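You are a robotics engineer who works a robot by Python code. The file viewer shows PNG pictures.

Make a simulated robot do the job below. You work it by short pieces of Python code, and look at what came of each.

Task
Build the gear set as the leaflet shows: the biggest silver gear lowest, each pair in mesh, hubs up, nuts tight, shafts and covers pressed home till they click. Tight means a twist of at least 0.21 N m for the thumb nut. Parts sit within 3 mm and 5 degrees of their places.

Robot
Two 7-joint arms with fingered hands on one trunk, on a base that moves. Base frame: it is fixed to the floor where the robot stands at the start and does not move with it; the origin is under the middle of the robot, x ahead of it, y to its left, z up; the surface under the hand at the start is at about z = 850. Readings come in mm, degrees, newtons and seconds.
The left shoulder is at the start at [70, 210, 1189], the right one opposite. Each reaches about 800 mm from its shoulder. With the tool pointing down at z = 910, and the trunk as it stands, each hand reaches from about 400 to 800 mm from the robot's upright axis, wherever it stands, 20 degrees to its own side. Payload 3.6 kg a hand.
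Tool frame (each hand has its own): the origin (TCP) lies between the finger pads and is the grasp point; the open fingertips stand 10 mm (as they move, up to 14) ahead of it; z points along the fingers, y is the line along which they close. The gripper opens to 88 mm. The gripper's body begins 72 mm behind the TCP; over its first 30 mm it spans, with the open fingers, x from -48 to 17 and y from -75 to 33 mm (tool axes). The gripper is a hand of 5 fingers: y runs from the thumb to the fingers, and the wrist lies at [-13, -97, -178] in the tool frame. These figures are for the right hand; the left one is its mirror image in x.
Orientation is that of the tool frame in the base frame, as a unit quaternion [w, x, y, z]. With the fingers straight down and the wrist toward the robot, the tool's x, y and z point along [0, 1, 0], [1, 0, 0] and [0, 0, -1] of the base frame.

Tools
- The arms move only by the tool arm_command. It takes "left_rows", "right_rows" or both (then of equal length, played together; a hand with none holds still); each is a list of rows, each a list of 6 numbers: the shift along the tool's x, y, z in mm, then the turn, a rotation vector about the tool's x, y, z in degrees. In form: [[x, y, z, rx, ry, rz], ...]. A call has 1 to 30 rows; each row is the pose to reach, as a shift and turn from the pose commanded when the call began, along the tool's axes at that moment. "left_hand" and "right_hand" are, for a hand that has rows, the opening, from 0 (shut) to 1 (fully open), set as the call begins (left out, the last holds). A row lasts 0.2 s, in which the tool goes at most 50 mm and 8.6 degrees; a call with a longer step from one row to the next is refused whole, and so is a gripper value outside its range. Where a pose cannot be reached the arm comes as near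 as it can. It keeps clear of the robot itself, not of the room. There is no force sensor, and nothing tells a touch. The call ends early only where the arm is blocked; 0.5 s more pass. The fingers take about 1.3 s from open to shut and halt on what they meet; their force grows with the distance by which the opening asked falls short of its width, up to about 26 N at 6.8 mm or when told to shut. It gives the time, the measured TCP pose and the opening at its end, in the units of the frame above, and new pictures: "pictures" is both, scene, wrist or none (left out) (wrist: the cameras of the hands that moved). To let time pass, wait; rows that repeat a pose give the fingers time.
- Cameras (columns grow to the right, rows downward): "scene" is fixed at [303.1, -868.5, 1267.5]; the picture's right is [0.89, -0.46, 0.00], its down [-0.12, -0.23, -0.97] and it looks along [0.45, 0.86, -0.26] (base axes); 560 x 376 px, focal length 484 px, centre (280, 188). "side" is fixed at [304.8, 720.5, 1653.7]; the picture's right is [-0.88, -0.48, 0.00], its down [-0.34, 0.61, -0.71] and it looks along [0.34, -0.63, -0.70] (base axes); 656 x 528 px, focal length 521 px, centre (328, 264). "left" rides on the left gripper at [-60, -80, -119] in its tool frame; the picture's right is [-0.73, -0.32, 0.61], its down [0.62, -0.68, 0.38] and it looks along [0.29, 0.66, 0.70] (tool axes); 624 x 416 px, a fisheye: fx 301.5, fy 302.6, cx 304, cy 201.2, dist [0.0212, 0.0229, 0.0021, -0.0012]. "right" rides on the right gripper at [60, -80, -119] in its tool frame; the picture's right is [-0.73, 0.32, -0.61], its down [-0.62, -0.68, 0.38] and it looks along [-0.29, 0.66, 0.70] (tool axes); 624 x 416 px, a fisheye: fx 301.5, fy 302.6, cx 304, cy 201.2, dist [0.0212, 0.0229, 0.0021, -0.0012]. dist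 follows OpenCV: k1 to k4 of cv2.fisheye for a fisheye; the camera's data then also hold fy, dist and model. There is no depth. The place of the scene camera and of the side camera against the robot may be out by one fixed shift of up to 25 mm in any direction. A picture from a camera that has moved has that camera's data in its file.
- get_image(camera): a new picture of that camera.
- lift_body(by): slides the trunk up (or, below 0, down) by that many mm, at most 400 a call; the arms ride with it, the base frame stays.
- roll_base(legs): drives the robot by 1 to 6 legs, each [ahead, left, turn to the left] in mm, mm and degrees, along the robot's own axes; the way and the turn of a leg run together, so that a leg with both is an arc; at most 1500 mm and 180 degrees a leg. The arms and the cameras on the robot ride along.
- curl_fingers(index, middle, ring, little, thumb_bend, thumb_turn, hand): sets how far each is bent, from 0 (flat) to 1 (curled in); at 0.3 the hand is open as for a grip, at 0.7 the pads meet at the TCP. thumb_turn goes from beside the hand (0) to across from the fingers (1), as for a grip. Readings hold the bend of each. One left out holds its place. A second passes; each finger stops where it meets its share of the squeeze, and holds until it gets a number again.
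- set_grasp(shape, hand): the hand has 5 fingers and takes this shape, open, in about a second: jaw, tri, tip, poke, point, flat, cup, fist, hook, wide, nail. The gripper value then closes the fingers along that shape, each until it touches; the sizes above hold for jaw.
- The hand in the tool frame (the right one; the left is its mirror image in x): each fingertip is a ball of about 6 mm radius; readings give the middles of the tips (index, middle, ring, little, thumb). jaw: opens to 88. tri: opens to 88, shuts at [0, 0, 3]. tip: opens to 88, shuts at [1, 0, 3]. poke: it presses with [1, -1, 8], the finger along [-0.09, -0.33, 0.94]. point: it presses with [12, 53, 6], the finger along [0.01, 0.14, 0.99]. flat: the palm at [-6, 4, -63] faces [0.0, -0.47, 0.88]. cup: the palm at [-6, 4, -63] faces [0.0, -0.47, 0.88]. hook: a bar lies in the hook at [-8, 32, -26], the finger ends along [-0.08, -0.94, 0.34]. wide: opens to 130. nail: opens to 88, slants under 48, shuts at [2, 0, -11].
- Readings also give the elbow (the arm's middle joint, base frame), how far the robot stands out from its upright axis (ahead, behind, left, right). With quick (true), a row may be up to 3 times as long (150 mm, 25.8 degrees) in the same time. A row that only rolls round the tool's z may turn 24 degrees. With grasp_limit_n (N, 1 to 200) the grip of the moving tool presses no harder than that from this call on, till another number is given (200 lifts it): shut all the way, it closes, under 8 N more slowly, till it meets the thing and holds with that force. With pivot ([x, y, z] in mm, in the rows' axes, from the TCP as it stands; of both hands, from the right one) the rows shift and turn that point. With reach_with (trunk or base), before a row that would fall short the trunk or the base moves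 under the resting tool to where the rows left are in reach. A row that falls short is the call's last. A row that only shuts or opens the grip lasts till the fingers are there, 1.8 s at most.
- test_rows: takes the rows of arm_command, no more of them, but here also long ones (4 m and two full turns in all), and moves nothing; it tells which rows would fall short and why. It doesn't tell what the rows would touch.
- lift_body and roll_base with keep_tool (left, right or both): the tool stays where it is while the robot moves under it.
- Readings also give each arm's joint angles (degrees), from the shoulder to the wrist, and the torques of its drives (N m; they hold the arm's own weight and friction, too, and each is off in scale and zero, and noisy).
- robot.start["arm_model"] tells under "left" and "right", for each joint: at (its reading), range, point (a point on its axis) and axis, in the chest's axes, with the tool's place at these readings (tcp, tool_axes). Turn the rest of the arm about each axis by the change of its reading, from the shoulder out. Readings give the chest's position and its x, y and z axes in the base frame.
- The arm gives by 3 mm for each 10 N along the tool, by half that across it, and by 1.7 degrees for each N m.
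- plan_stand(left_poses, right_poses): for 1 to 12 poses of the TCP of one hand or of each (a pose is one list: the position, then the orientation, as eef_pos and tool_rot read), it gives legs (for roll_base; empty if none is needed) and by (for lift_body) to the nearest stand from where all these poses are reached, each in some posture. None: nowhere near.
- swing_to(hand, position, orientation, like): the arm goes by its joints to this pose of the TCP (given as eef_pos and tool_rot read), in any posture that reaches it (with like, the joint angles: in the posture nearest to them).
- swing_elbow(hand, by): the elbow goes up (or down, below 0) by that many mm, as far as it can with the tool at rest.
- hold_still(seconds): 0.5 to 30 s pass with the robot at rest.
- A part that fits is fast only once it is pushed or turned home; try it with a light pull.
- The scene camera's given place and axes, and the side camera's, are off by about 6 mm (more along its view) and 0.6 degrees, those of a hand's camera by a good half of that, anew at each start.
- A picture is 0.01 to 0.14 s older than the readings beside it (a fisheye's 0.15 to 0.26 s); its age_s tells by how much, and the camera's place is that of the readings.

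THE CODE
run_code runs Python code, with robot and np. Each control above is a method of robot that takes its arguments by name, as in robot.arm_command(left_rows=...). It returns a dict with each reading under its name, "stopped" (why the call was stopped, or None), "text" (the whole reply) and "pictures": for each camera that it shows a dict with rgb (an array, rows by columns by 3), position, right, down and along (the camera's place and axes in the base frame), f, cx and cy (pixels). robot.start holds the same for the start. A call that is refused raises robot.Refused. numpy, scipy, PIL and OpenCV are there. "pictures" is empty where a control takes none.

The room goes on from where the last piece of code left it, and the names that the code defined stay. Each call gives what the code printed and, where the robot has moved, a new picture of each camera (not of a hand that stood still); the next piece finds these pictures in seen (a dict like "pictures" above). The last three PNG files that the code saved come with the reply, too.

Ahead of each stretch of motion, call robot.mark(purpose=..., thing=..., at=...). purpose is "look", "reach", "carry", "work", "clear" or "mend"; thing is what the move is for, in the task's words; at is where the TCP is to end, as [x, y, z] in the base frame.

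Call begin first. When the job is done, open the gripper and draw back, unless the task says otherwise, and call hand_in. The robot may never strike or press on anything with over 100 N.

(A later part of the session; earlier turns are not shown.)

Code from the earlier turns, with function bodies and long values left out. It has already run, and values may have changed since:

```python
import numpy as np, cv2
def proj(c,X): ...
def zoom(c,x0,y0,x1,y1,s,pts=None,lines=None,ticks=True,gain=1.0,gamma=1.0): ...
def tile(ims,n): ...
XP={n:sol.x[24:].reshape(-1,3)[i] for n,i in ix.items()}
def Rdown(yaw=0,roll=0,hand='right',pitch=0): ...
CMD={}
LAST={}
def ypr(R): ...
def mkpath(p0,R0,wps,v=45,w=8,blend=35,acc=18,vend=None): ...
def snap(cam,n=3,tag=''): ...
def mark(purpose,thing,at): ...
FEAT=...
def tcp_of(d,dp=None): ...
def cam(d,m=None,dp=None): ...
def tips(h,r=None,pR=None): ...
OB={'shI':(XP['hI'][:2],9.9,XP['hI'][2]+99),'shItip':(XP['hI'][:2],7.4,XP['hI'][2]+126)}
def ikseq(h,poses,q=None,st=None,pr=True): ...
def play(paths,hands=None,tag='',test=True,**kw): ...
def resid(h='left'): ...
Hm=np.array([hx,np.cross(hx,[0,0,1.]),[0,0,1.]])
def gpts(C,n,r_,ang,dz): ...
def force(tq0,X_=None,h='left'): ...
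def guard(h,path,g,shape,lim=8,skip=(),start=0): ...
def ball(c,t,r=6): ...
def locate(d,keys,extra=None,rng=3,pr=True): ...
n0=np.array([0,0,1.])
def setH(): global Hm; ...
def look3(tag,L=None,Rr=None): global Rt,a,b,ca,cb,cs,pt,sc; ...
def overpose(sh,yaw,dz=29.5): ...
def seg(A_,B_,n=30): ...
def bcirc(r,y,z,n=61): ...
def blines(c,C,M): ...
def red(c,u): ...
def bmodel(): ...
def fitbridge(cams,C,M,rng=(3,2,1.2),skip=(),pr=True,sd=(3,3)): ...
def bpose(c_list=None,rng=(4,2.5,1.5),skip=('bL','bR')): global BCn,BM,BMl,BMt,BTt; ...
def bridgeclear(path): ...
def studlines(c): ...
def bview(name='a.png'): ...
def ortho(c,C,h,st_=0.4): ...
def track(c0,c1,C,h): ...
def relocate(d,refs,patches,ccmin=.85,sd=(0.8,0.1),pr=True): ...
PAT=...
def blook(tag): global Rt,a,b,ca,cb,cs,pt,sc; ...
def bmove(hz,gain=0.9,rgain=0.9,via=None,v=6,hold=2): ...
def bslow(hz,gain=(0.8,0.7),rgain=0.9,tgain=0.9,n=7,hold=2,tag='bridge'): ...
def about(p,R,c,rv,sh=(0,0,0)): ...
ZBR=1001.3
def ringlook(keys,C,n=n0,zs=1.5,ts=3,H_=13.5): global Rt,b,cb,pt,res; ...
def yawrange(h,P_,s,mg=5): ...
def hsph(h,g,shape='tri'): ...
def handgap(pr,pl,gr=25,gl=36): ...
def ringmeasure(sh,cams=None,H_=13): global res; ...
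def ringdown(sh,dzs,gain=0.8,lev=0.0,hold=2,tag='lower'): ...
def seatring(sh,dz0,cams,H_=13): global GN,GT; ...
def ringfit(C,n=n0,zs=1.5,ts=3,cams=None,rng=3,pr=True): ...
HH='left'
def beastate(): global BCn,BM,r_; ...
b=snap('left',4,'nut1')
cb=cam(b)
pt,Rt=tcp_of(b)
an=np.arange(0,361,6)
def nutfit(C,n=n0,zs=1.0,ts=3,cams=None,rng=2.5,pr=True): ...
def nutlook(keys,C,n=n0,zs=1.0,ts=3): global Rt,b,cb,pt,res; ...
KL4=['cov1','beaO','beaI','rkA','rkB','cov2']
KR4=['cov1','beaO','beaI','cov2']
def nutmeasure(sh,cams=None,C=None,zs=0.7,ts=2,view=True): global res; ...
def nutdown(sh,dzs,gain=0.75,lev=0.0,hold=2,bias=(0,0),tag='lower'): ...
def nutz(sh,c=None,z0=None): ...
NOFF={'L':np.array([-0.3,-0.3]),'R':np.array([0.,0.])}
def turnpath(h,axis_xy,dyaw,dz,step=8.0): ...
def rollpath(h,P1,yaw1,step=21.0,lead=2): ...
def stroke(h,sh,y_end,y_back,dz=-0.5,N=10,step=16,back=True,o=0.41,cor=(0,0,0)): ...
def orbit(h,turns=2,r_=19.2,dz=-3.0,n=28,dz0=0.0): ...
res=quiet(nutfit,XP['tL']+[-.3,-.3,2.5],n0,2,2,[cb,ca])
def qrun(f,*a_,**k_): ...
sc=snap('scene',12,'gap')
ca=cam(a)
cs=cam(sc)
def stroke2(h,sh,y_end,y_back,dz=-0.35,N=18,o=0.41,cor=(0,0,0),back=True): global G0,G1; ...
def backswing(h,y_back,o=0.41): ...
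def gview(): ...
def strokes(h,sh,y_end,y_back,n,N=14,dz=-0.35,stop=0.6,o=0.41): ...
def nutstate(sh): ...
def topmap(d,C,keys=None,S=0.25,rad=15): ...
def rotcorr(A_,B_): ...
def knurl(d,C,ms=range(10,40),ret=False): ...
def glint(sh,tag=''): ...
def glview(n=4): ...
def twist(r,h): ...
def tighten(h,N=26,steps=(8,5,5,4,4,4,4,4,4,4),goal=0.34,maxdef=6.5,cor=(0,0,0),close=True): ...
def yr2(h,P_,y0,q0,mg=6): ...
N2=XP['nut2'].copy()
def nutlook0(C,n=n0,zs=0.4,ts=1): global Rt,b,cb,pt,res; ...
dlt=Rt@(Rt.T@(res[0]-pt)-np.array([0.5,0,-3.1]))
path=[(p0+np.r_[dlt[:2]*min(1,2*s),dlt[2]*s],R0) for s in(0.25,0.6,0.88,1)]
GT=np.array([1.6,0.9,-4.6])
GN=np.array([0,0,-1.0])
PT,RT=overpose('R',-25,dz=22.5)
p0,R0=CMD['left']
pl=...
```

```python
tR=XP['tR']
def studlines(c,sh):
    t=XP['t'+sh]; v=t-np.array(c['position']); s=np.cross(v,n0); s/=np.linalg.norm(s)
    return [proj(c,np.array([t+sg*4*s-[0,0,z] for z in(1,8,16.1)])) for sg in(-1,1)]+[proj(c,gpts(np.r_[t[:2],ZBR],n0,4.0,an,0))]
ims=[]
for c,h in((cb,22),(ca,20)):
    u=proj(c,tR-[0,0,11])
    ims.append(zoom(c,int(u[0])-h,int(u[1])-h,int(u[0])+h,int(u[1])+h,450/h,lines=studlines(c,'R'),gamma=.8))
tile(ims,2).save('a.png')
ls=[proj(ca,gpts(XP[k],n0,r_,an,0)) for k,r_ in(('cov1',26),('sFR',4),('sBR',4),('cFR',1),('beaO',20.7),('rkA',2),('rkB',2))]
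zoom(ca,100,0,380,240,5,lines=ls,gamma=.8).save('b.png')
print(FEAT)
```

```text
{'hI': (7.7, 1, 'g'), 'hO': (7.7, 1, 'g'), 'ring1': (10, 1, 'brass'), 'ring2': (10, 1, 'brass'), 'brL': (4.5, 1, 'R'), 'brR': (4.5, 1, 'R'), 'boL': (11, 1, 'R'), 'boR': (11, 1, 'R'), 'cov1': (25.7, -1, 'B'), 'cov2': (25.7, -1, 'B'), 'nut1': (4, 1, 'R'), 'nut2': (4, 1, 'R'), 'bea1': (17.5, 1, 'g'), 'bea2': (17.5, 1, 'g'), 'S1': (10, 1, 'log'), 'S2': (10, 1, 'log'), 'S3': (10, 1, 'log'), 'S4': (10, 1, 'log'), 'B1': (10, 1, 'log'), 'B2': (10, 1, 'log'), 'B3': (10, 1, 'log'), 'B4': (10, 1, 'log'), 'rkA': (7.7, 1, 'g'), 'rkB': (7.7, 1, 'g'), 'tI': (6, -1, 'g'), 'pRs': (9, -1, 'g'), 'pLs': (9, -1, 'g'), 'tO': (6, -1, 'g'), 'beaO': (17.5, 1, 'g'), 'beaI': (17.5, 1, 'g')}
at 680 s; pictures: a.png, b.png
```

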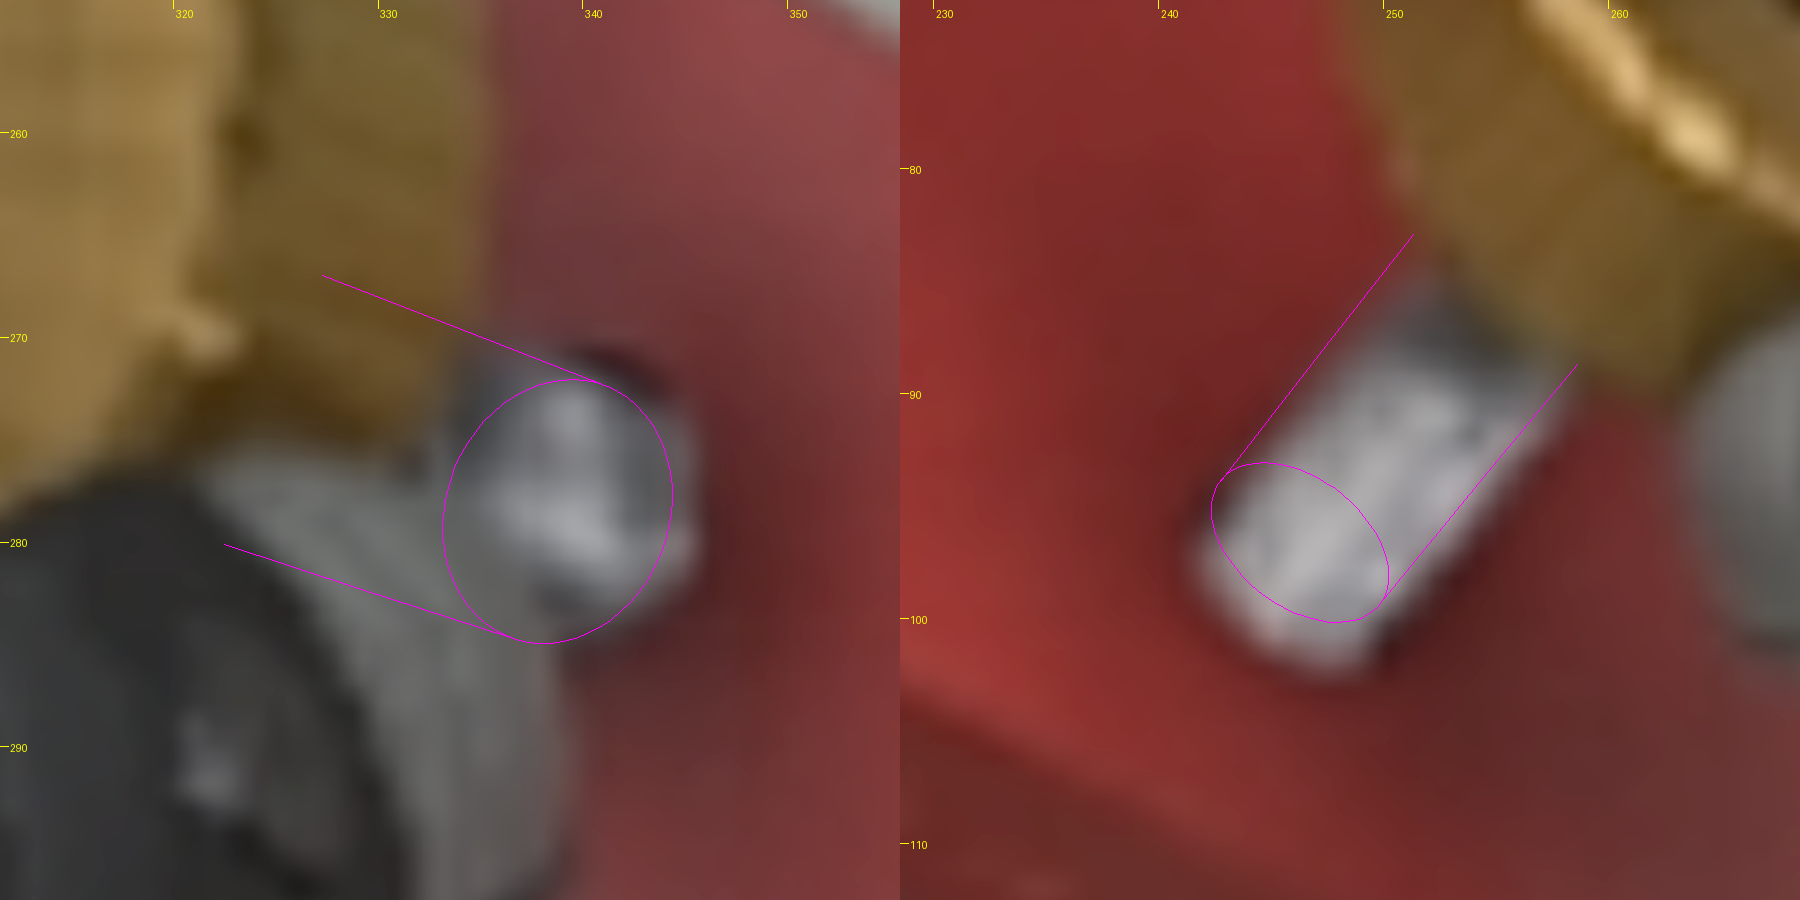

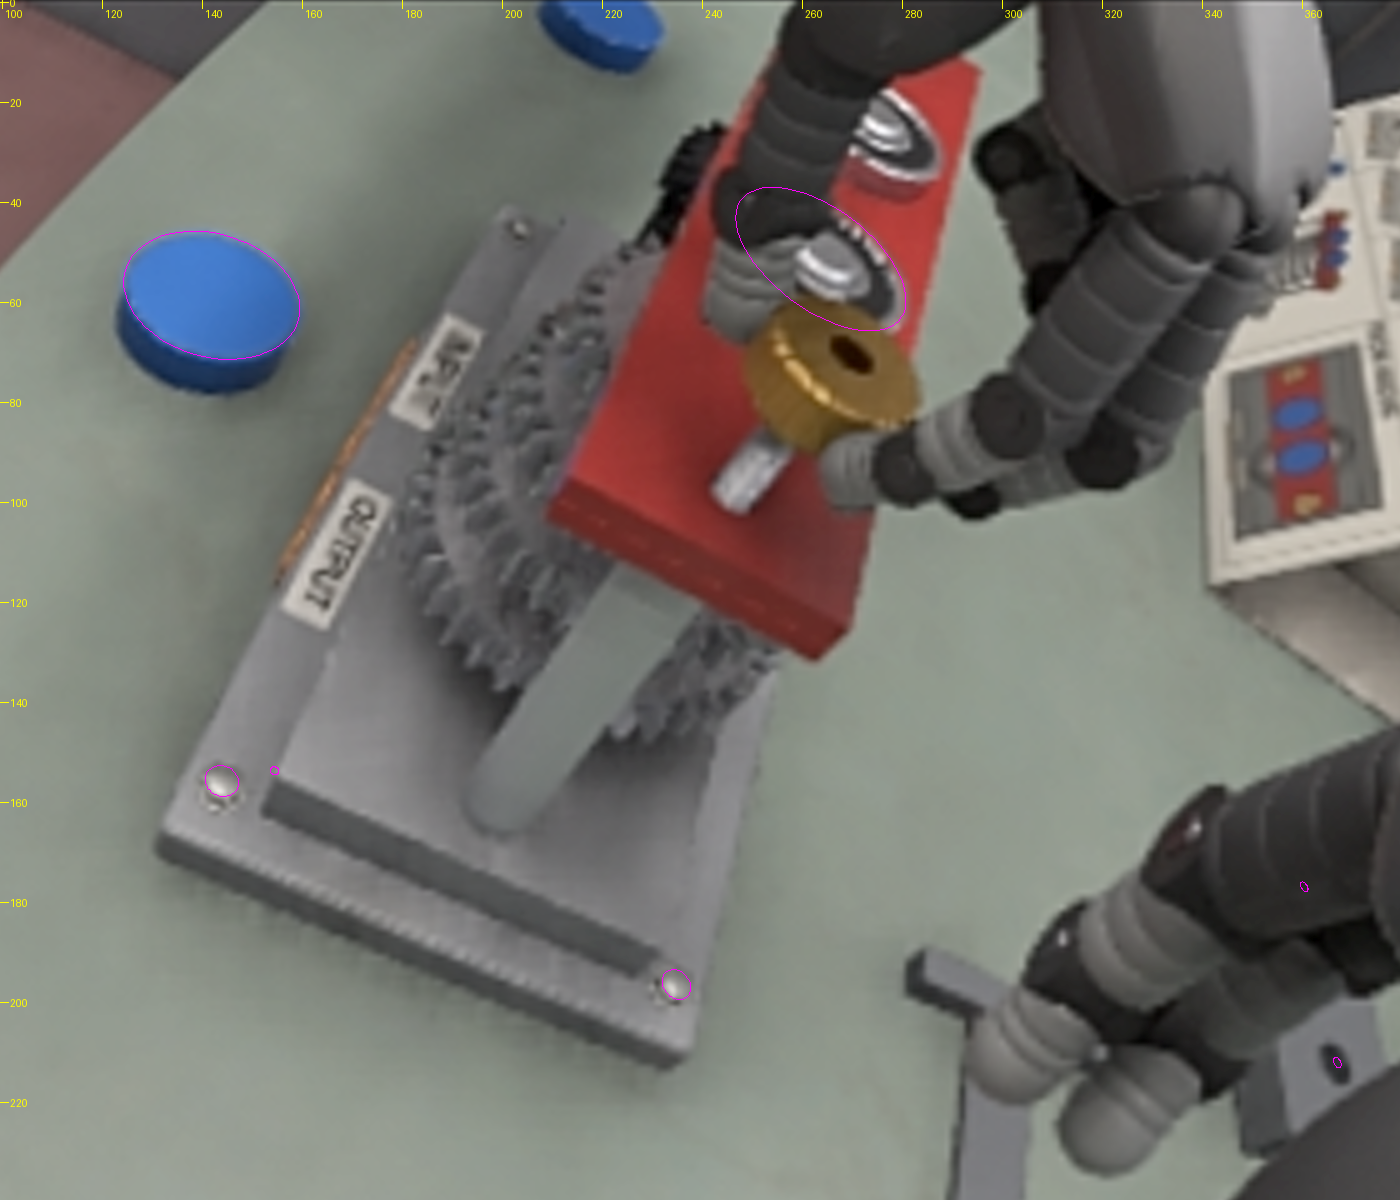

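```python
res=(res[0],np.array([0.004,0.012,1.0])/np.linalg.norm([0.004,0.012,1.0]))+tuple(res[2:])
GT=Rt.T@(res[0]-pt); 
nutdown('R',[4,2.5,1.5],gain=0.85,bias=(0.4,-0.1))
KR5=['cov1','rkB','beaI']
look3('nut2',L=KL4,Rr=KR5)
nutmeasure('R',[cb,ca],zs=2,ts=1)
ims=[]
for c,h in((cb,22),(ca,20)):
    u=proj(c,tR-[0,0,11])
    ims.append(zoom(c,int(u[0])-h,int(u[1])-h,int(u[0])+h,int(u[1])+h,350/h,lines=studlines(c,'R'),gamma=.8))
tile(ims,2).save('b.png')
```

```text
left t=680.7 pos [ 647.  -263.5 1032.3] ypr [-25.16   0.1    0.06] gap 21.0 | meas-cmd [ 1.8 -1.7  1. ] rot [ 0.06 -0.1  -0.16]
   q [75.7, -10.0, -95.9, 75.0, 42.0, -67.7, 70.7] tq [12.36, -2.42, 6.02, 2.06, -0.47, 0.09, 0.06] stopped None
   meas-true [ -81.7 -123.9  173.8]
locate right ['cov1', 'rkB', 'beaI'] dp [-0.97 -0.04  0.16  0.   -0.06  0.16] max res px 0.95 tcp [ 688.36 -412.09 1054.52] [75.07  0.25 -0.08]
locate left ['beaO'] dp [-0.82  0.3  -0.18 -0.    0.01  0.03] max res px 0.12 tcp [ 645.43 -263.57 1032.05] [-25.11   0.06   0.08]
part [ 647.66 -261.86 1036.4 ] tilt [0.96 1.05] inliers [72, 24, 9, 68, 30, 9] bias [ 0.02 -0.24 -0.03 -0.16 -0.24  0.66]
top [ 0.42  0.7  19.02] bottom [0.15 0.41 3.02] tilt [0.96 1.05] in tool [ 2.51  1.3  -4.35] resid [ 1.8 -1.7  1. ]
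at 681 s; pictures: scene, left, side, a.png, b.png
```

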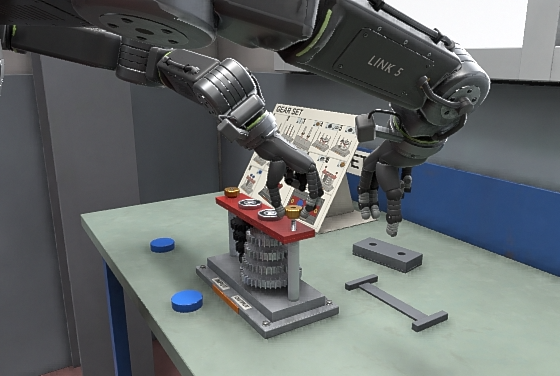

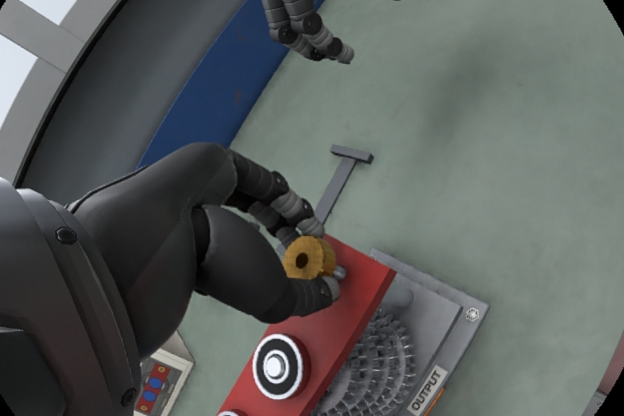

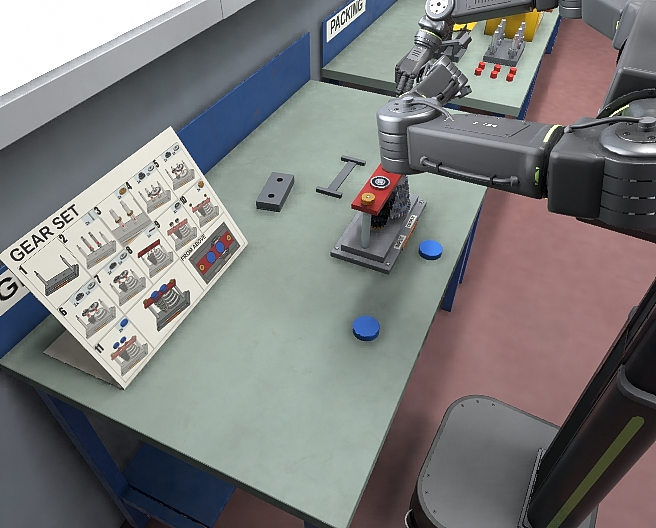

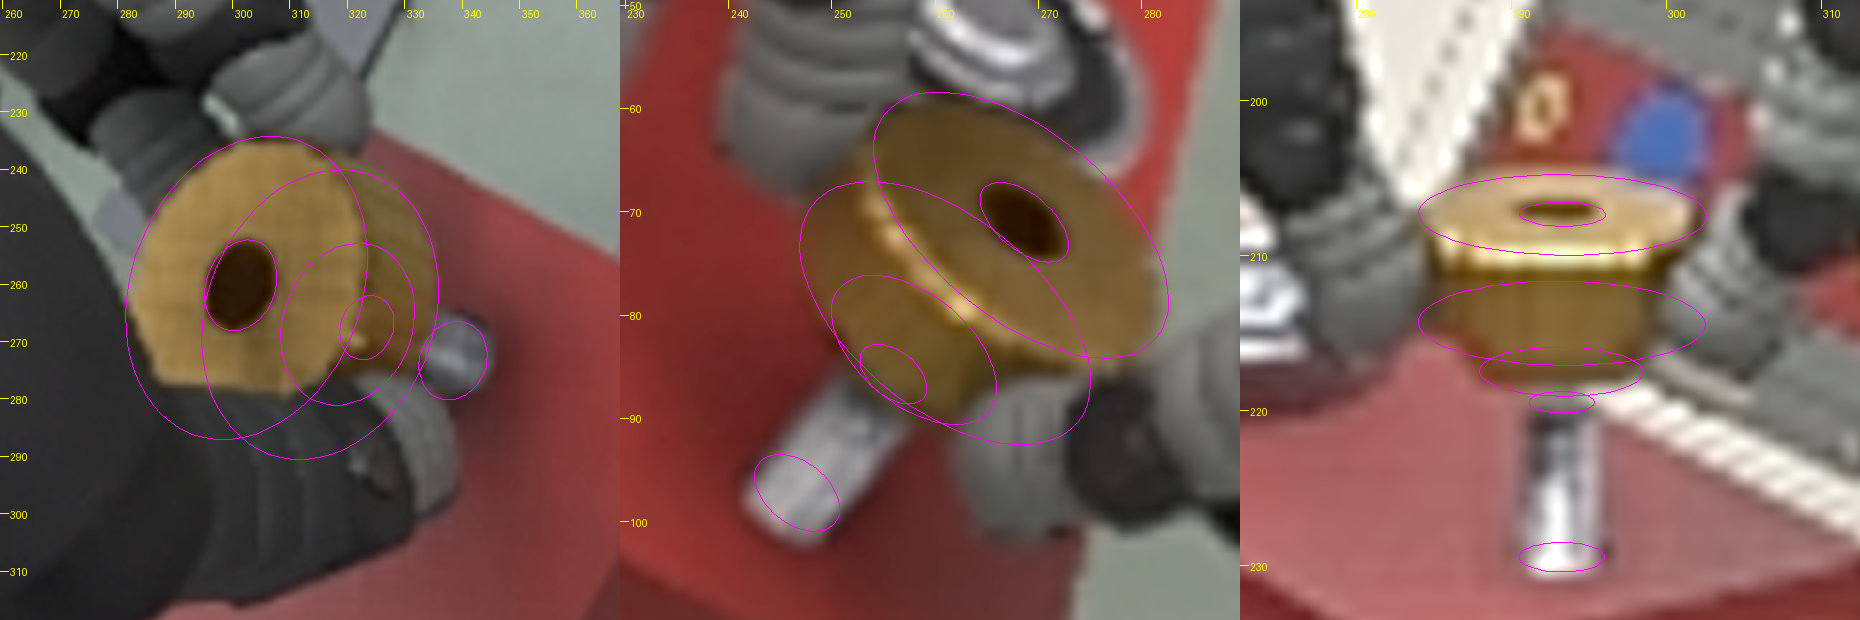

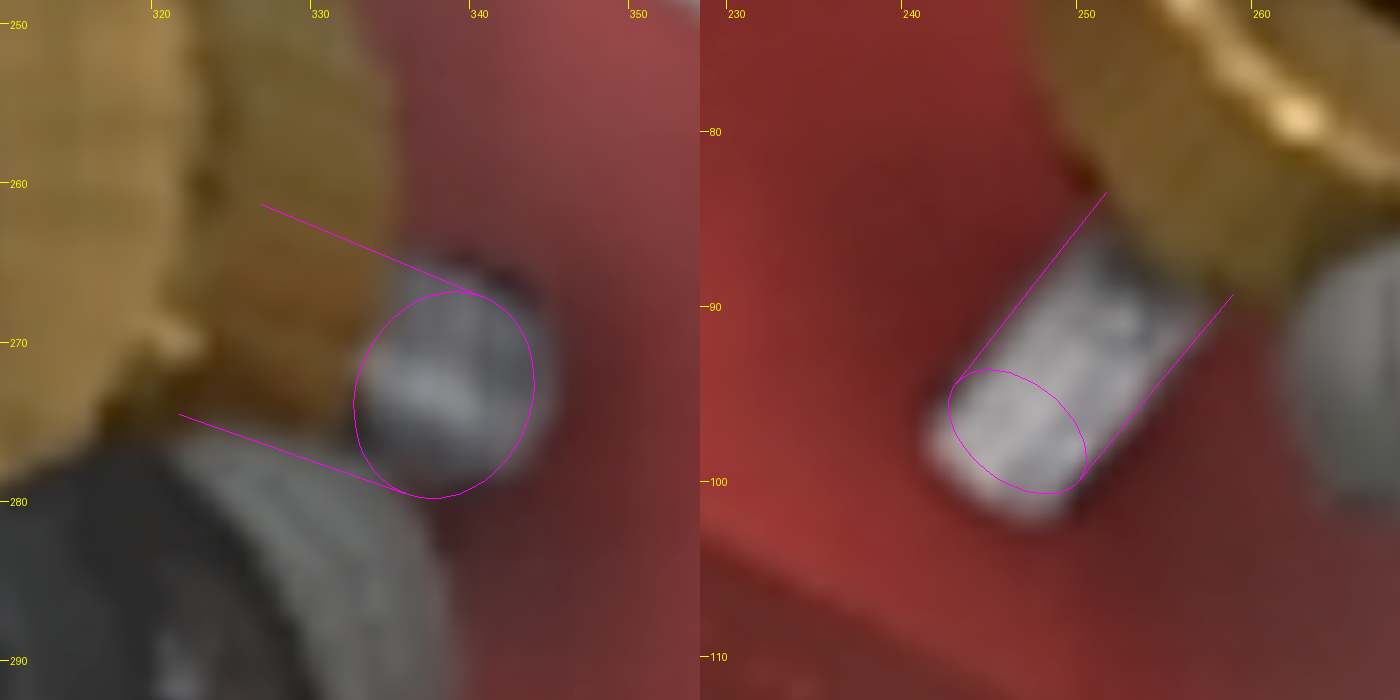

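```python
res=(res[0],np.array([0.008,0.010,1.0])/np.linalg.norm([0.008,0.010,1.0]))+tuple(res[2:])
GT=Rt.T@(res[0]-pt); GN=Rt.T@res[1]
tq0=np.array(LAST['left_joint torques'])
nutdown('R',[1.8,0.5,-0.8,-2.2,-3.8],gain=0.85,lev=0.6,bias=(0.0,-0.45))
print(force(tq0))
look3('nut2',L=KL4,Rr=['cov1','rkB'])
nutmeasure('R',[cb,ca],zs=2,ts=1.5)
```

```text
left t=682.2 pos [ 645.3 -264.  1025.1] ypr [-25.16   0.1    0.06] gap 21.1 | meas-cmd [ 0.4 -1.3  0.6] rot [-0.28  0.18 -0.16]
   q [71.9, -10.1, -93.4, 74.1, 38.3, -68.7, 68.7] tq [11.75, -4.04, 5.74, 2.38, -0.4, 0.11, 0.08] stopped None
   meas-true [ -82.8 -123.8  173.5]
[1.1 0.6 0.1]
locate right ['cov1', 'rkB'] dp [-0.41 -0.11  0.07 -0.01  0.01  0.19] max res px 0.26 tcp [ 689.01 -412.06 1054.33] [75.1   0.19 -0.09]
locate left ['beaO'] dp [-0.18  0.54  0.17  0.01  0.    0.01] max res px 0.09 tcp [ 645.04 -263.89 1025.27] [-25.11   0.1    0.07]
part [ 647.09 -262.18 1029.97] tilt [1.24 1.43] inliers [69, 24, 14, 72, 2, 13] bias [ 0.04 -0.19 -0.14 -0.05 -0.08  0.16]
top [-0.15  0.38 12.58] bottom [-0.5  -0.02 -3.41] tilt [1.24 1.43] in tool [ 2.43  1.14 -4.69] resid [ 0.4 -1.3  0.6]
at 682 s; pictures: scene, left, side, a.png
```

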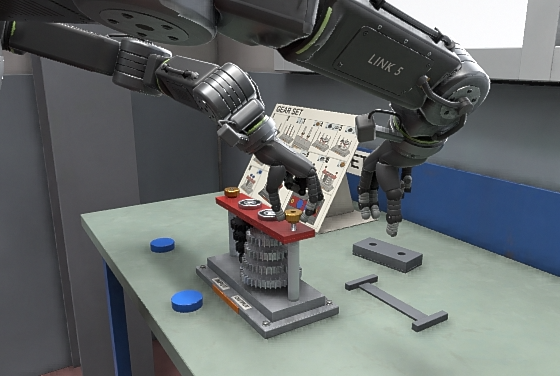

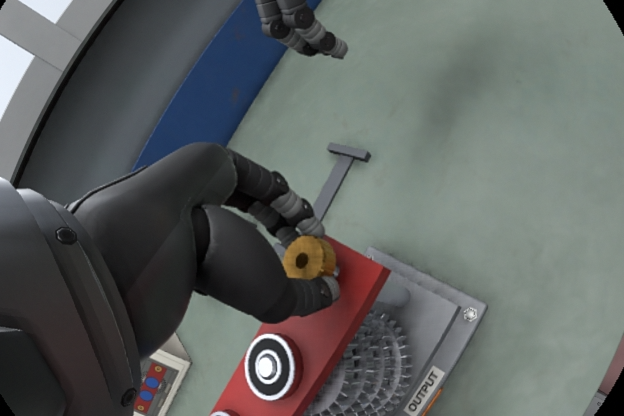

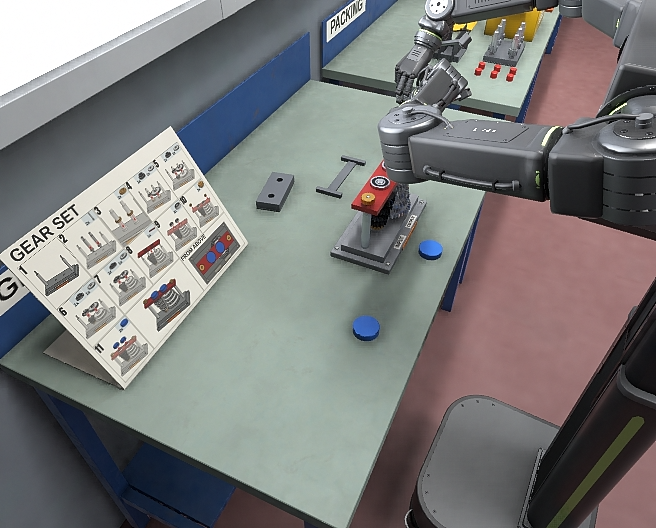

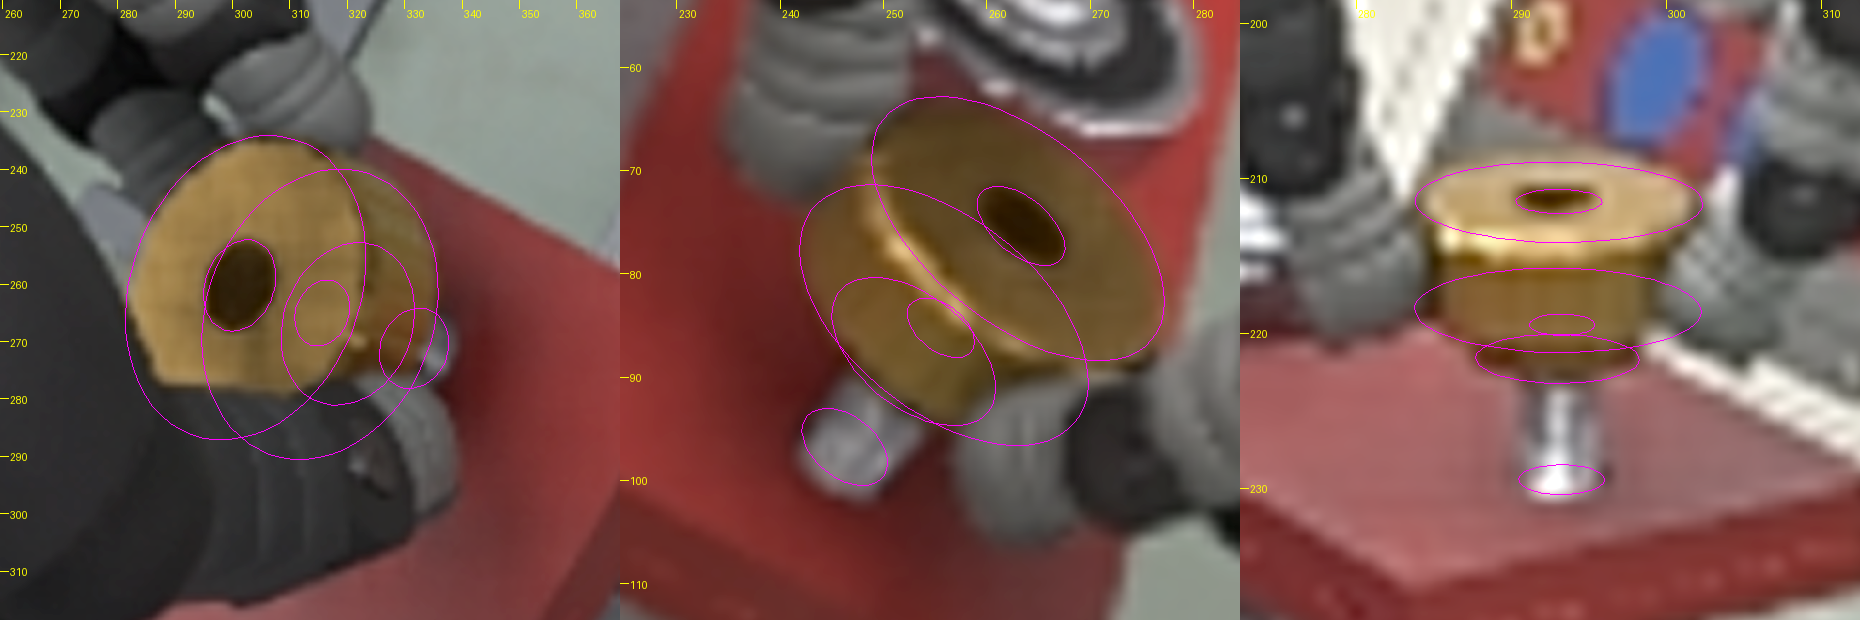

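```python
p0,R0=CMD['left']
play({'left':[(p0+[0.1*s,-0.2*s,-8.0*s],R0) for s in(0.2,0.45,0.7,0.88,1,1)]},None,'slide')
print(force(tq0))
look3('nut2',L=KL4,Rr=['cov1','rkB'])
nutmeasure('R',[cb,ca],zs=2,ts=1.5)
```

```text
left t=683.5 pos [ 646.  -263.9 1018.7] ypr [-25.16   0.1    0.06] gap 21.1 | meas-cmd [ 1.  -1.   2.2] rot [-0.28  0.18 -0.16]
   q [71.1, -10.1, -93.8, 73.4, 37.7, -67.8, 68.7] tq [11.69, -2.47, 5.5, 2.28, -0.4, -0.18, 0.03] stopped None
   meas-true [ -81.8 -123.9  175.1]
[ 0.8 -1.1  0.4]
locate right ['cov1', 'rkB'] dp [-0.34 -0.03  0.11  0.01 -0.01  0.18] max res px 0.21 tcp [ 689.08 -412.36 1054.28] [ 7.51e+01  2.00e-01 -6.00e-02]
locate left ['beaO'] dp [-0.45  0.47  0.    0.    0.    0.02] max res px 0.11 tcp [ 645.46 -263.55 1018.09] [-25.11   0.09   0.08]
part [ 647.7  -261.97 1022.65] tilt [1.71 0.89] inliers [72, 24, 13, 70, 15] bias [ 0.04 -0.09 -0.04 -0.07  0.01]
top [0.46 0.58 5.26] bottom [ -0.02   0.34 -10.73] tilt [1.71 0.89] in tool [ 2.38  1.36 -4.55] resid [ 1.  -1.   2.2]
at 684 s; pictures: scene, left, side, a.png
```

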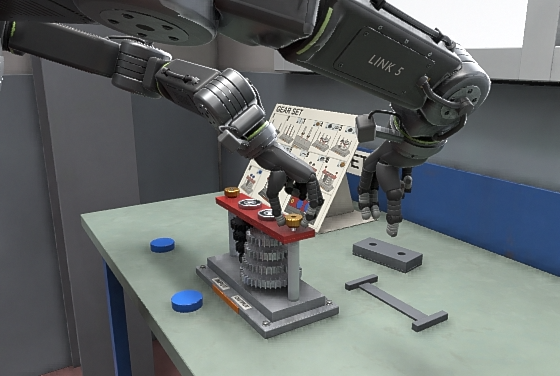

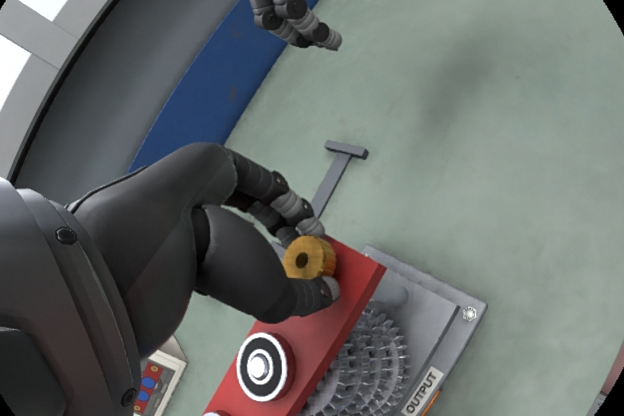

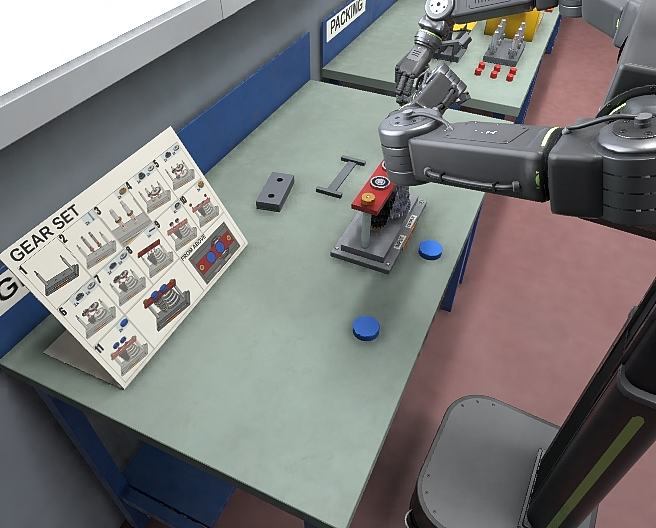

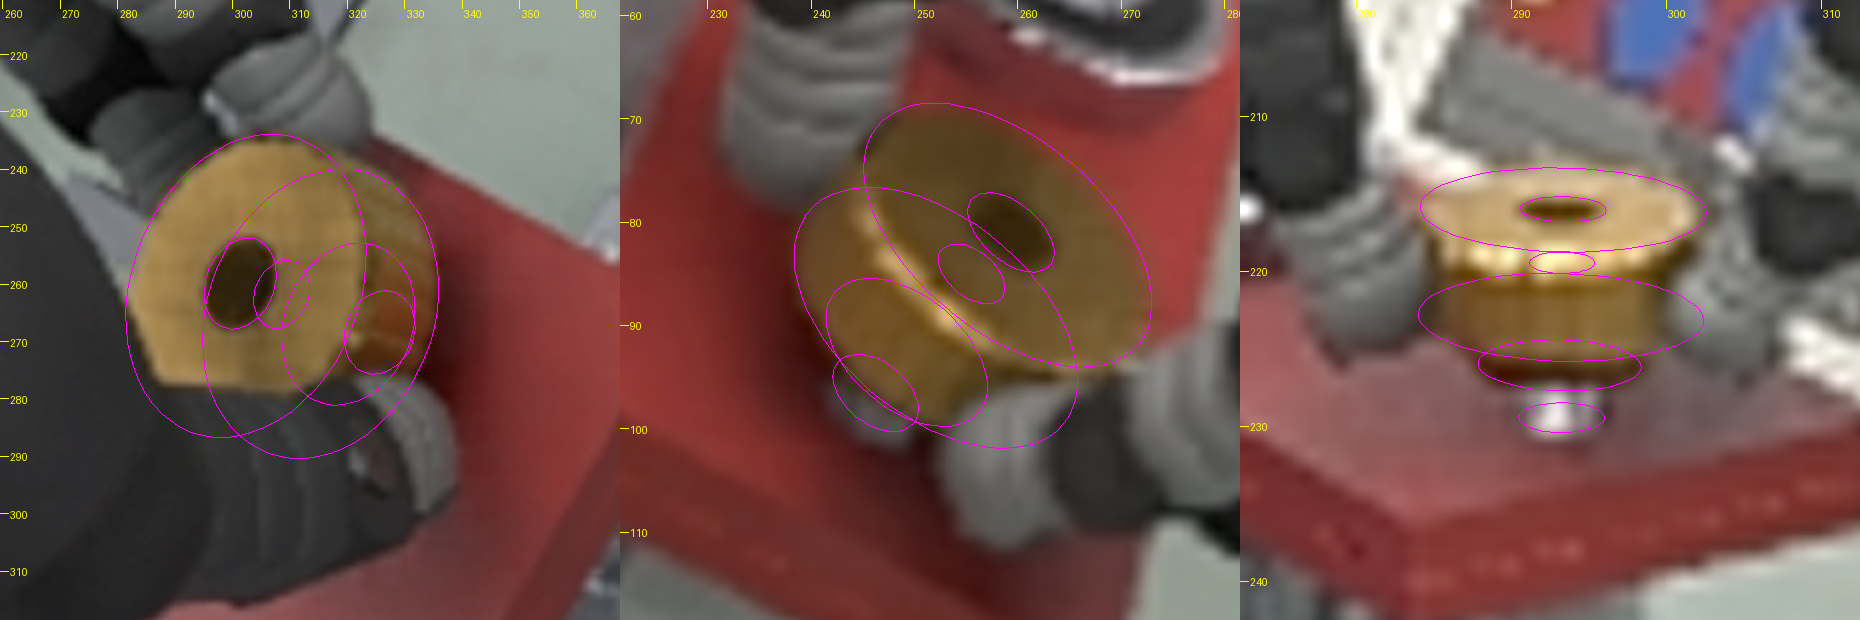

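```python
mark('work','thumb nut on the right stud',[647,-262.6,1018])
p0,R0=CMD['left']; ax=(p0+(res[0]-8*res[1]-pt))[:2]
path=turnpath('left',ax,-80,-0.7)
guard('left',path,17,'tri',lim=2,skip=('studR',)); print(handgap([CMD['right']]*len(path),path))
play({'left':path+[path[-1]]},None,'start thread')
print('twist',twist(LAST,'left'))
look3('nut2',L=KL4,Rr=['cov1','rkB'])
nutmeasure('R',[cb,ca],zs=2,ts=1.5)
```

```text
clear [('br0', np.float64(4.9), 10, [-0.0, -17.0, 3.0]), ('br1', np.float64(4.9), 10, [-0.0, -17.0, 3.0]), ('br2', np.float64(5.9), 8, [-0.0, -17.0, 3.0]), ('postR', np.float64(18.9), 10, [7.0, 17.0, 3.0])]
64.6
left t=686.3 pos [ 645.3 -260.  1016.8] ypr [-1.0506e+02  5.0000e-02 -4.7000e-01] gap 20.2 | meas-cmd [ 0.  -0.3  1. ] rot [-0.26  0.33 -0.06]
   q [69.7, -12.6, -81.7, 45.6, 97.4, -61.0, -56.6] tq [14.12, -1.42, 4.36, 0.62, -0.54, 0.5, -0.16] stopped None
   meas-true [ -82.7 -123.2  173.7]
twist 0.050543827839928473
locate right ['cov1', 'rkB'] dp [-0.34 -0.06 -0.23 -0.06  0.01  0.21] max res px 0.14 tcp [ 688.85 -412.09 1055.33] [75.12  0.2  -0.17]
locate left ['beaO'] dp [ 0.32 -0.64  0.19  0.01 -0.   -0.01] max res px 0.08 tcp [ 645.35 -260.92 1016.85] [-1.0511e+02  1.0000e-01 -4.6000e-01]
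part [ 646.87 -263.86 1021.3 ] tilt [1.91 0.52] inliers [72, 24, 17, 36] bias [ 0.06 -0.32  0.1  -0.84]
top [-0.37 -1.3   3.91] bottom [ -0.91  -1.45 -12.08] tilt [1.91 0.52] in tool [ 2.25  2.48 -4.42] resid [ 0.  -0.3  1. ]
at 686 s; pictures: scene, left, side, a.png
```

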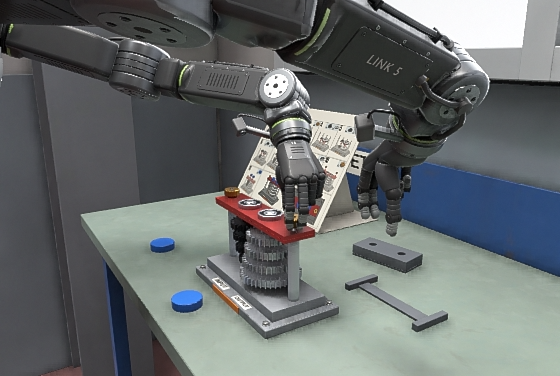

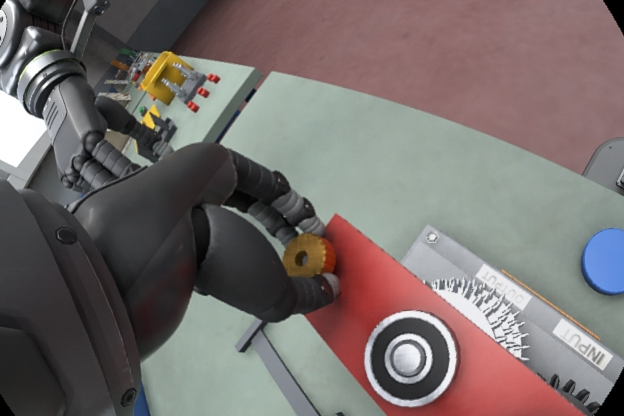

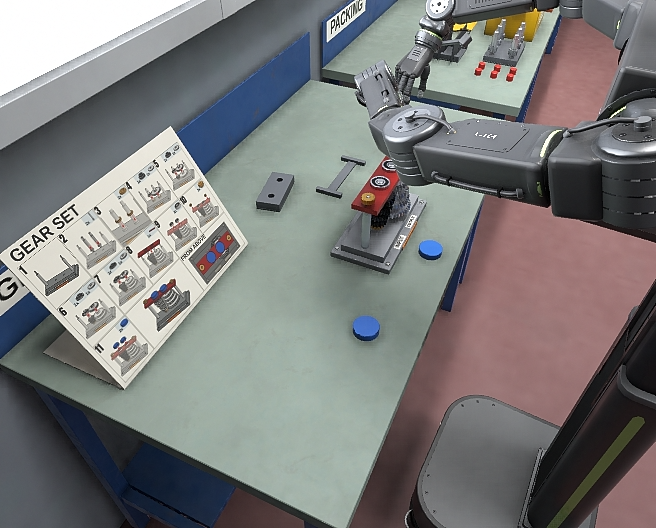

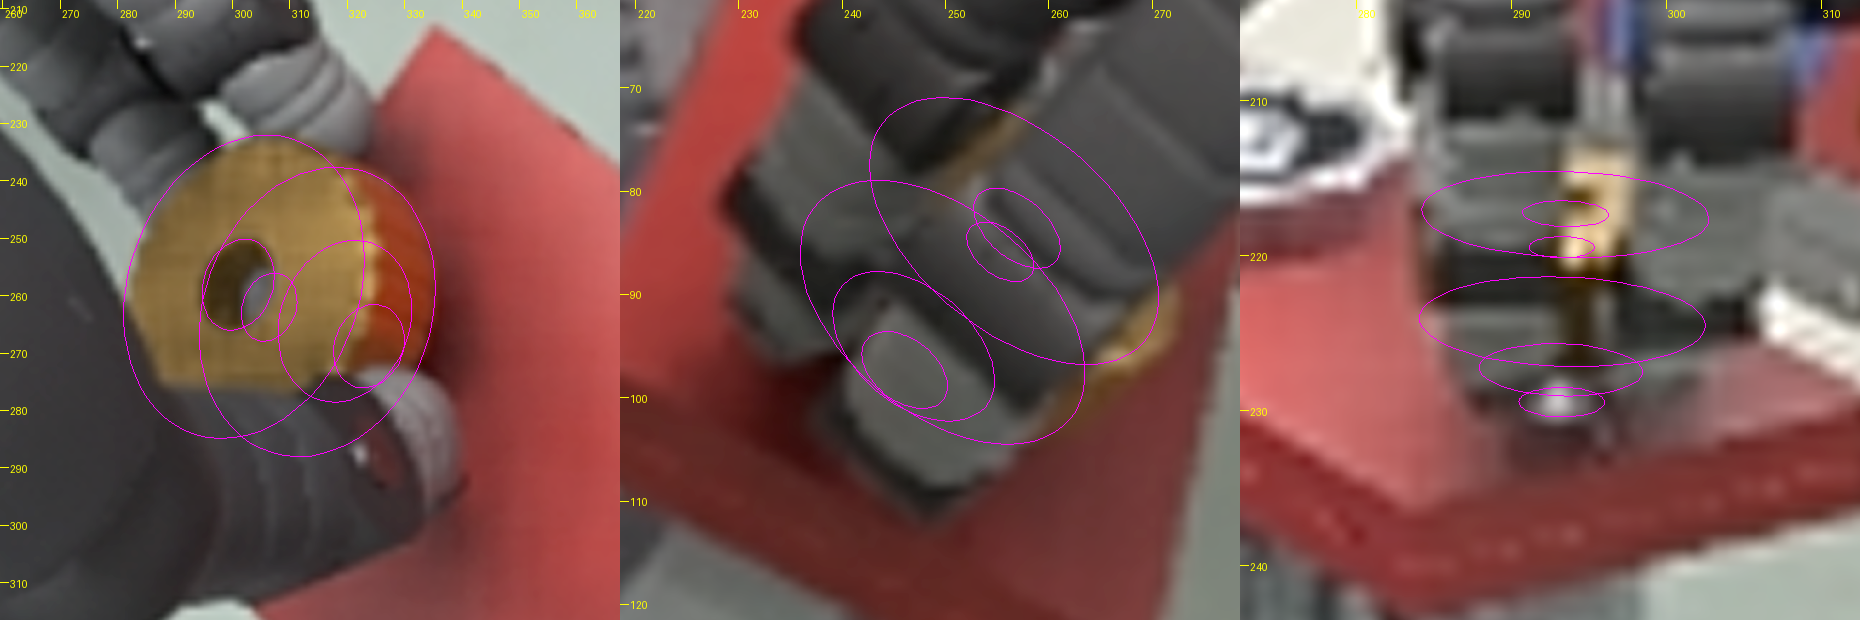

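```python
mark('clear','thumb nut on the right stud',[540,131,895])
pl0,Rl0=CMD['left']; pr0,Rr0=CMD['right']
play({'left':[(pl0,Rl0)]*2},{'left':0.47},'open')
C2=XP['cov2'].copy()
pl=mkpath(pl0,Rl0,[(pl0+[0,0,48],Rl0),(np.r_[615,-20,1066],Rdown(-60)),(np.r_[565,125,990],Rdown(-32)),(np.r_[C2[:2],930],Rdown(-25)),(np.r_[C2[:2],895],Rdown(-25))],v=42,w=8,blend=28)
PN=np.r_[XP['tR'][:2],1019.3]
pr=mkpath(pr0,Rr0,[(PN+[3,-25,36],Rdown(112)),(PN+[0,0,20],Rdown(118)),(PN,Rdown(118))],v=25,w=7,blend=12)
print(len(pl),len(pr))
pr=[(pr0,Rr0)]*(len(pl)-len(pr))+pr if len(pl)>len(pr) else pr
OB['nut2']=(XP['tR'][:2].copy(),14.2,1022.5)
guard('left',pl,30,'tri',lim=3,start=1); guard('right',pr,28,'tri',lim=3); print(handgap(pr,pl))
_=ikseq('left',pl[2::3]+[pl[-1]]); _=ikseq('right',pr[-10::3])
```

```text
left t=688.2 pos [ 646.6 -258.8 1016.2] ypr [-1.0506e+02  7.0000e-02 -3.6000e-01] gap 42.1 | meas-cmd [1.3 0.9 0.4] rot [-0.14  0.32 -0.06]
   q [69.7, -12.7, -81.7, 45.5, 97.3, -61.0, -56.6] tq [13.53, -3.68, 4.69, 2.43, 0.33, 0.16, 0.03] stopped None
   meas-true [ -81.4 -122.   173.1]
15 8
clear [('nut2', np.float64(29.2), 0, [7.0, 30.0, 3.0]), ('table', np.float64(32.8), 13, [-0.0, -30.0, 3.0]), ('nut1', np.float64(33.4), 6, [-7.0, 30.0, 3.0]), ('studL', np.float64(36.0), 6, [-7.0, 30.0, 3.0])]
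clear [('nut2', np.float64(7.3), 14, [0.0, -28.0, 3.0]), ('br0', np.float64(8.7), 14, [0.0, -28.0, 3.0]), ('br1', np.float64(9.0), 14, [7.0, 28.0, 3.0]), ('br2', np.float64(9.0), 14, [-7.0, 28.0, 3.0])]
66.3
    [ 639. -214. 1064.] [ 73.   2. -82.  71.  92. -59. -34.] err 0.0 margin 22.0 elbow [ 524.  140. 1246.] wrist [ 662. -118. 1242.]
    [ 624.  -91. 1065.] [ 69.  28. -80. 103.  72. -57.  -0.] err 0.0 margin 24.0 elbow [ 496.  276. 1232.] wrist [ 608.    6. 1243.]
    [ 600.   25. 1043.] [ 60.  49. -77. 122.  55. -57.  22.] err 0.0 margin 22.0 elbow [ 423.  373. 1224.] wrist [ 549.  108. 1220.]
    [562. 122. 983.] [ 44.  66. -76. 129.  33. -50.  44.] err 0.0 margin 15.0 elbow [ 339.  427. 1227.] wrist [ 486.  184. 1160.]
    [540. 131. 895.] [ 30.  62. -77. 121.  13. -45.  56.] err 0.0 margin 23.0 elbow [ 320.  416. 1187.] wrist [ 458.  184. 1073.]
    [540. 131. 895.] [ 30.  62. -77. 121.  13. -45.  56.] err 0.0 margin 23.0 elbow [ 320.  416. 1187.] wrist [ 458.  184. 1073.]
    [ 690. -410. 1055.] [  88.   62. -106.   71.  134.  -62.  -82.] err 0.0 margin 19.0 elbow [ 397. -519. 1317.] wrist [ 677. -507. 1233.]
    [ 677. -371. 1055.] [  88.   60. -106.   75.  133.  -65.  -86.] err 0.0 margin 16.0 elbow [ 407. -512. 1317.] wrist [ 684. -468. 1233.]
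    [ 655. -303. 1055.] [  88.   53. -106.   80.  131.  -71.  -93.] err 0.0 margin 10.0 elbow [ 434. -491. 1318.] wrist [ 696. -392. 1233.]
    [ 647. -263. 1019.] [  84.   46. -107.   78.  130.  -71.  -99.] err 0.0 margin 10.0 elbow [ 459. -464. 1300.] wrist [ 704. -342. 1197.]
at 688 s; pictures: scene, left, side
```

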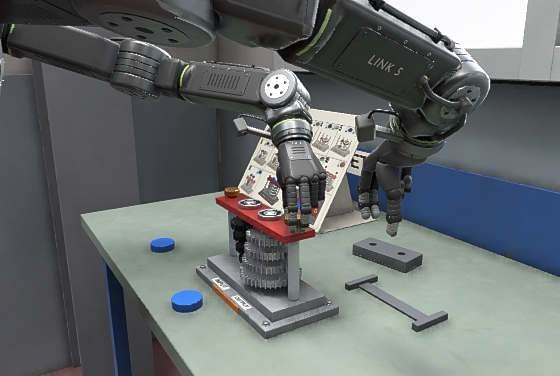

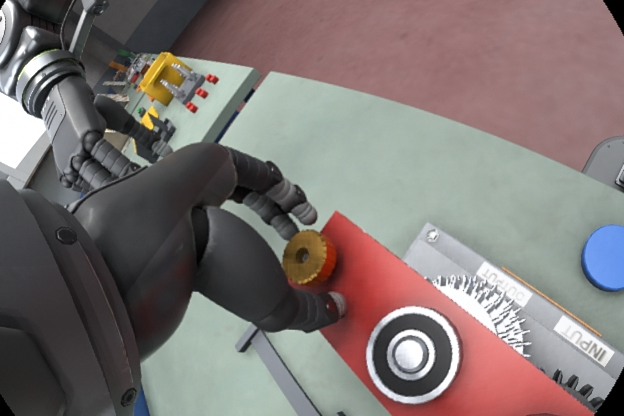

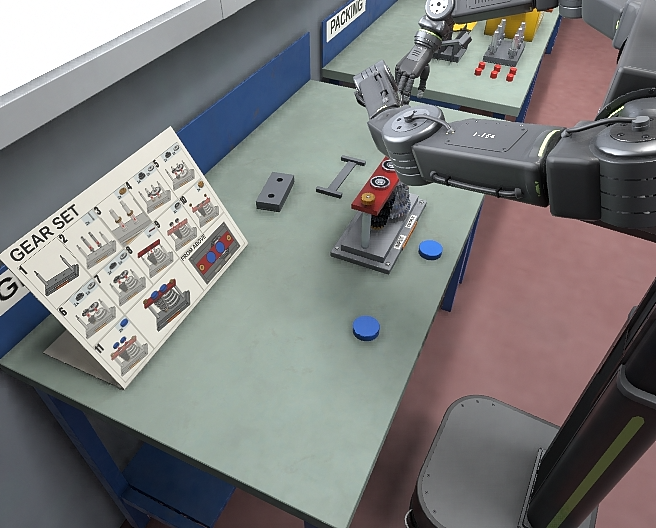

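```python
pr=mkpath(pr0,Rr0,[(PN+[1,-8,34],Rdown(116)),(PN+[0,0,22],Rdown(118)),(PN,Rdown(118))],v=22,w=6,blend=8,acc=10)
print(len(pr)); pr=[(pr0,Rr0)]*4+pr
pl2=pl+[pl[-1]]*(len(pr)-len(pl)); pr=pr+[pr[-1]]*(len(pl2)-len(pr))
guard('right',pr,28,'tri',lim=3); hg=handgap(pr,pl2); print(hg); assert hg>30
mark('reach','thumb nut on the right stud',PN)
play({'left':pl2+[pl2[-1]],'right':pr+[pr[-1]]},{'right':0.45},'swap')
HH='right'; NOFF['R']=np.zeros(2)
def rlook(keys=('cov1','beaO','beaI','rkA','rkB'),C=None,view=True):
    global b,cb,pt,Rt,res,sc,cs
    b=snap('right',4,'nutR'); sc=snap('scene',4,'nutR'); cs=cam(sc); locate(b,list(keys)); cb=cam(b); pt,Rt=tcp_of(b); setH()
    res=nutfit(C if C is not None else res[0],n0,1.0,0.7)
    # height: keep the nut on the stud's axis along the line of sight
    v=res[0]-np.array(cb['position']); hv=v[:2]/np.linalg.norm(v[:2]); off=res[0][:2]-XP['tR'][:2]; z=res[0][2]-(off@hv)*v[2]/np.linalg.norm(v[:2])
    print('top',(res[0]-XP['tR']).round(2),'z on axis',round(z-1017.4,2),'in tool',(Rt.T@(res[0]-pt)).round(2),'resid',resid('right').round(1))
    ims=[]
    for c in(cb,cs):
        u=proj(c,res[0]-[0,0,10]); h=max(16,int(2.0*np.ptp(proj(c,gpts(res[0],n0,14,an,0)),axis=0).max()/2)+2)
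        ls=[proj(c,gpts(res[0],res[1],r_,an,dz)) for r_,dz in((4.2,0),(14,0),(14,-11),(8,-16))]+[proj(c,gpts(XP['tR'],n0,3.2,an,0))]
        ims.append(zoom(c,int(u[0])-h,int(u[1])-h,int(u[0])+h,int(u[1])+h,310/h,lines=ls,gamma=.8))
    tile(ims,2).save('a.png')
    return round(float(z-1017.4),2)
NZ2=[rlook(C=XP['tR']+[0,0,4.9])]
```

```text
10
clear [('nut2', np.float64(7.3), 13, [0.0, -28.0, 3.0]), ('br0', np.float64(8.7), 13, [0.0, -28.0, 3.0]), ('br1', np.float64(9.0), 13, [7.0, 28.0, 3.0]), ('br2', np.float64(9.0), 13, [-7.0, 28.0, 3.0])]
66.3
left t=692.4 pos [540.4 131.1 893.9] ypr [-25.07  -0.04  -0.16] gap 42.1 | meas-cmd [ 0.3 -0.3 -1.1] rot [-0.16  0.04 -0.07]
   q [42.8, 62.2, -91.7, 121.0, 9.3, -44.1, 65.6] tq [6.83, 3.56, 4.65, 3.77, -0.25, 0.07, -0.01] stopped None
right t=692.4 pos [ 647.2 -262.9 1020.4] ypr [ 1.1788e+02  2.5000e-01 -6.0000e-02] gap 39.4 | meas-cmd [-0.  -0.3  1.1] rot [-0.06 -0.25 -0.12]
   q [83.8, 46.9, -105.1, 79.0, 128.6, -71.1, -98.9] tq [13.24, 1.53, 5.61, 0.04, 0.5, -0.05, 0.0] stopped None
   meas-true [ -81.5 -129.8  147. ]
   meas-true [-108.6  -18.1   46.1]
locate right ['cov1', 'rkA'] dp [ 0.01 -0.51 -0.75 -0.12 -0.    0.02] max res px 0.16 tcp [ 646.52 -263.94 1019.55] [117.94   0.23  -0.18]
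part [ 648.17 -262.12 1021.57] tilt [-2.74  0.04] inliers [65, 8, 28] bias [ 0.05 -0.09  0.1 ]
top [0.93 0.44 4.19] z on axis 4.86 in tool [-2.31  0.83 -2.03] resid [-0.  -0.3  1.1]
at 692 s; pictures: scene, right, left, side, a.png
```

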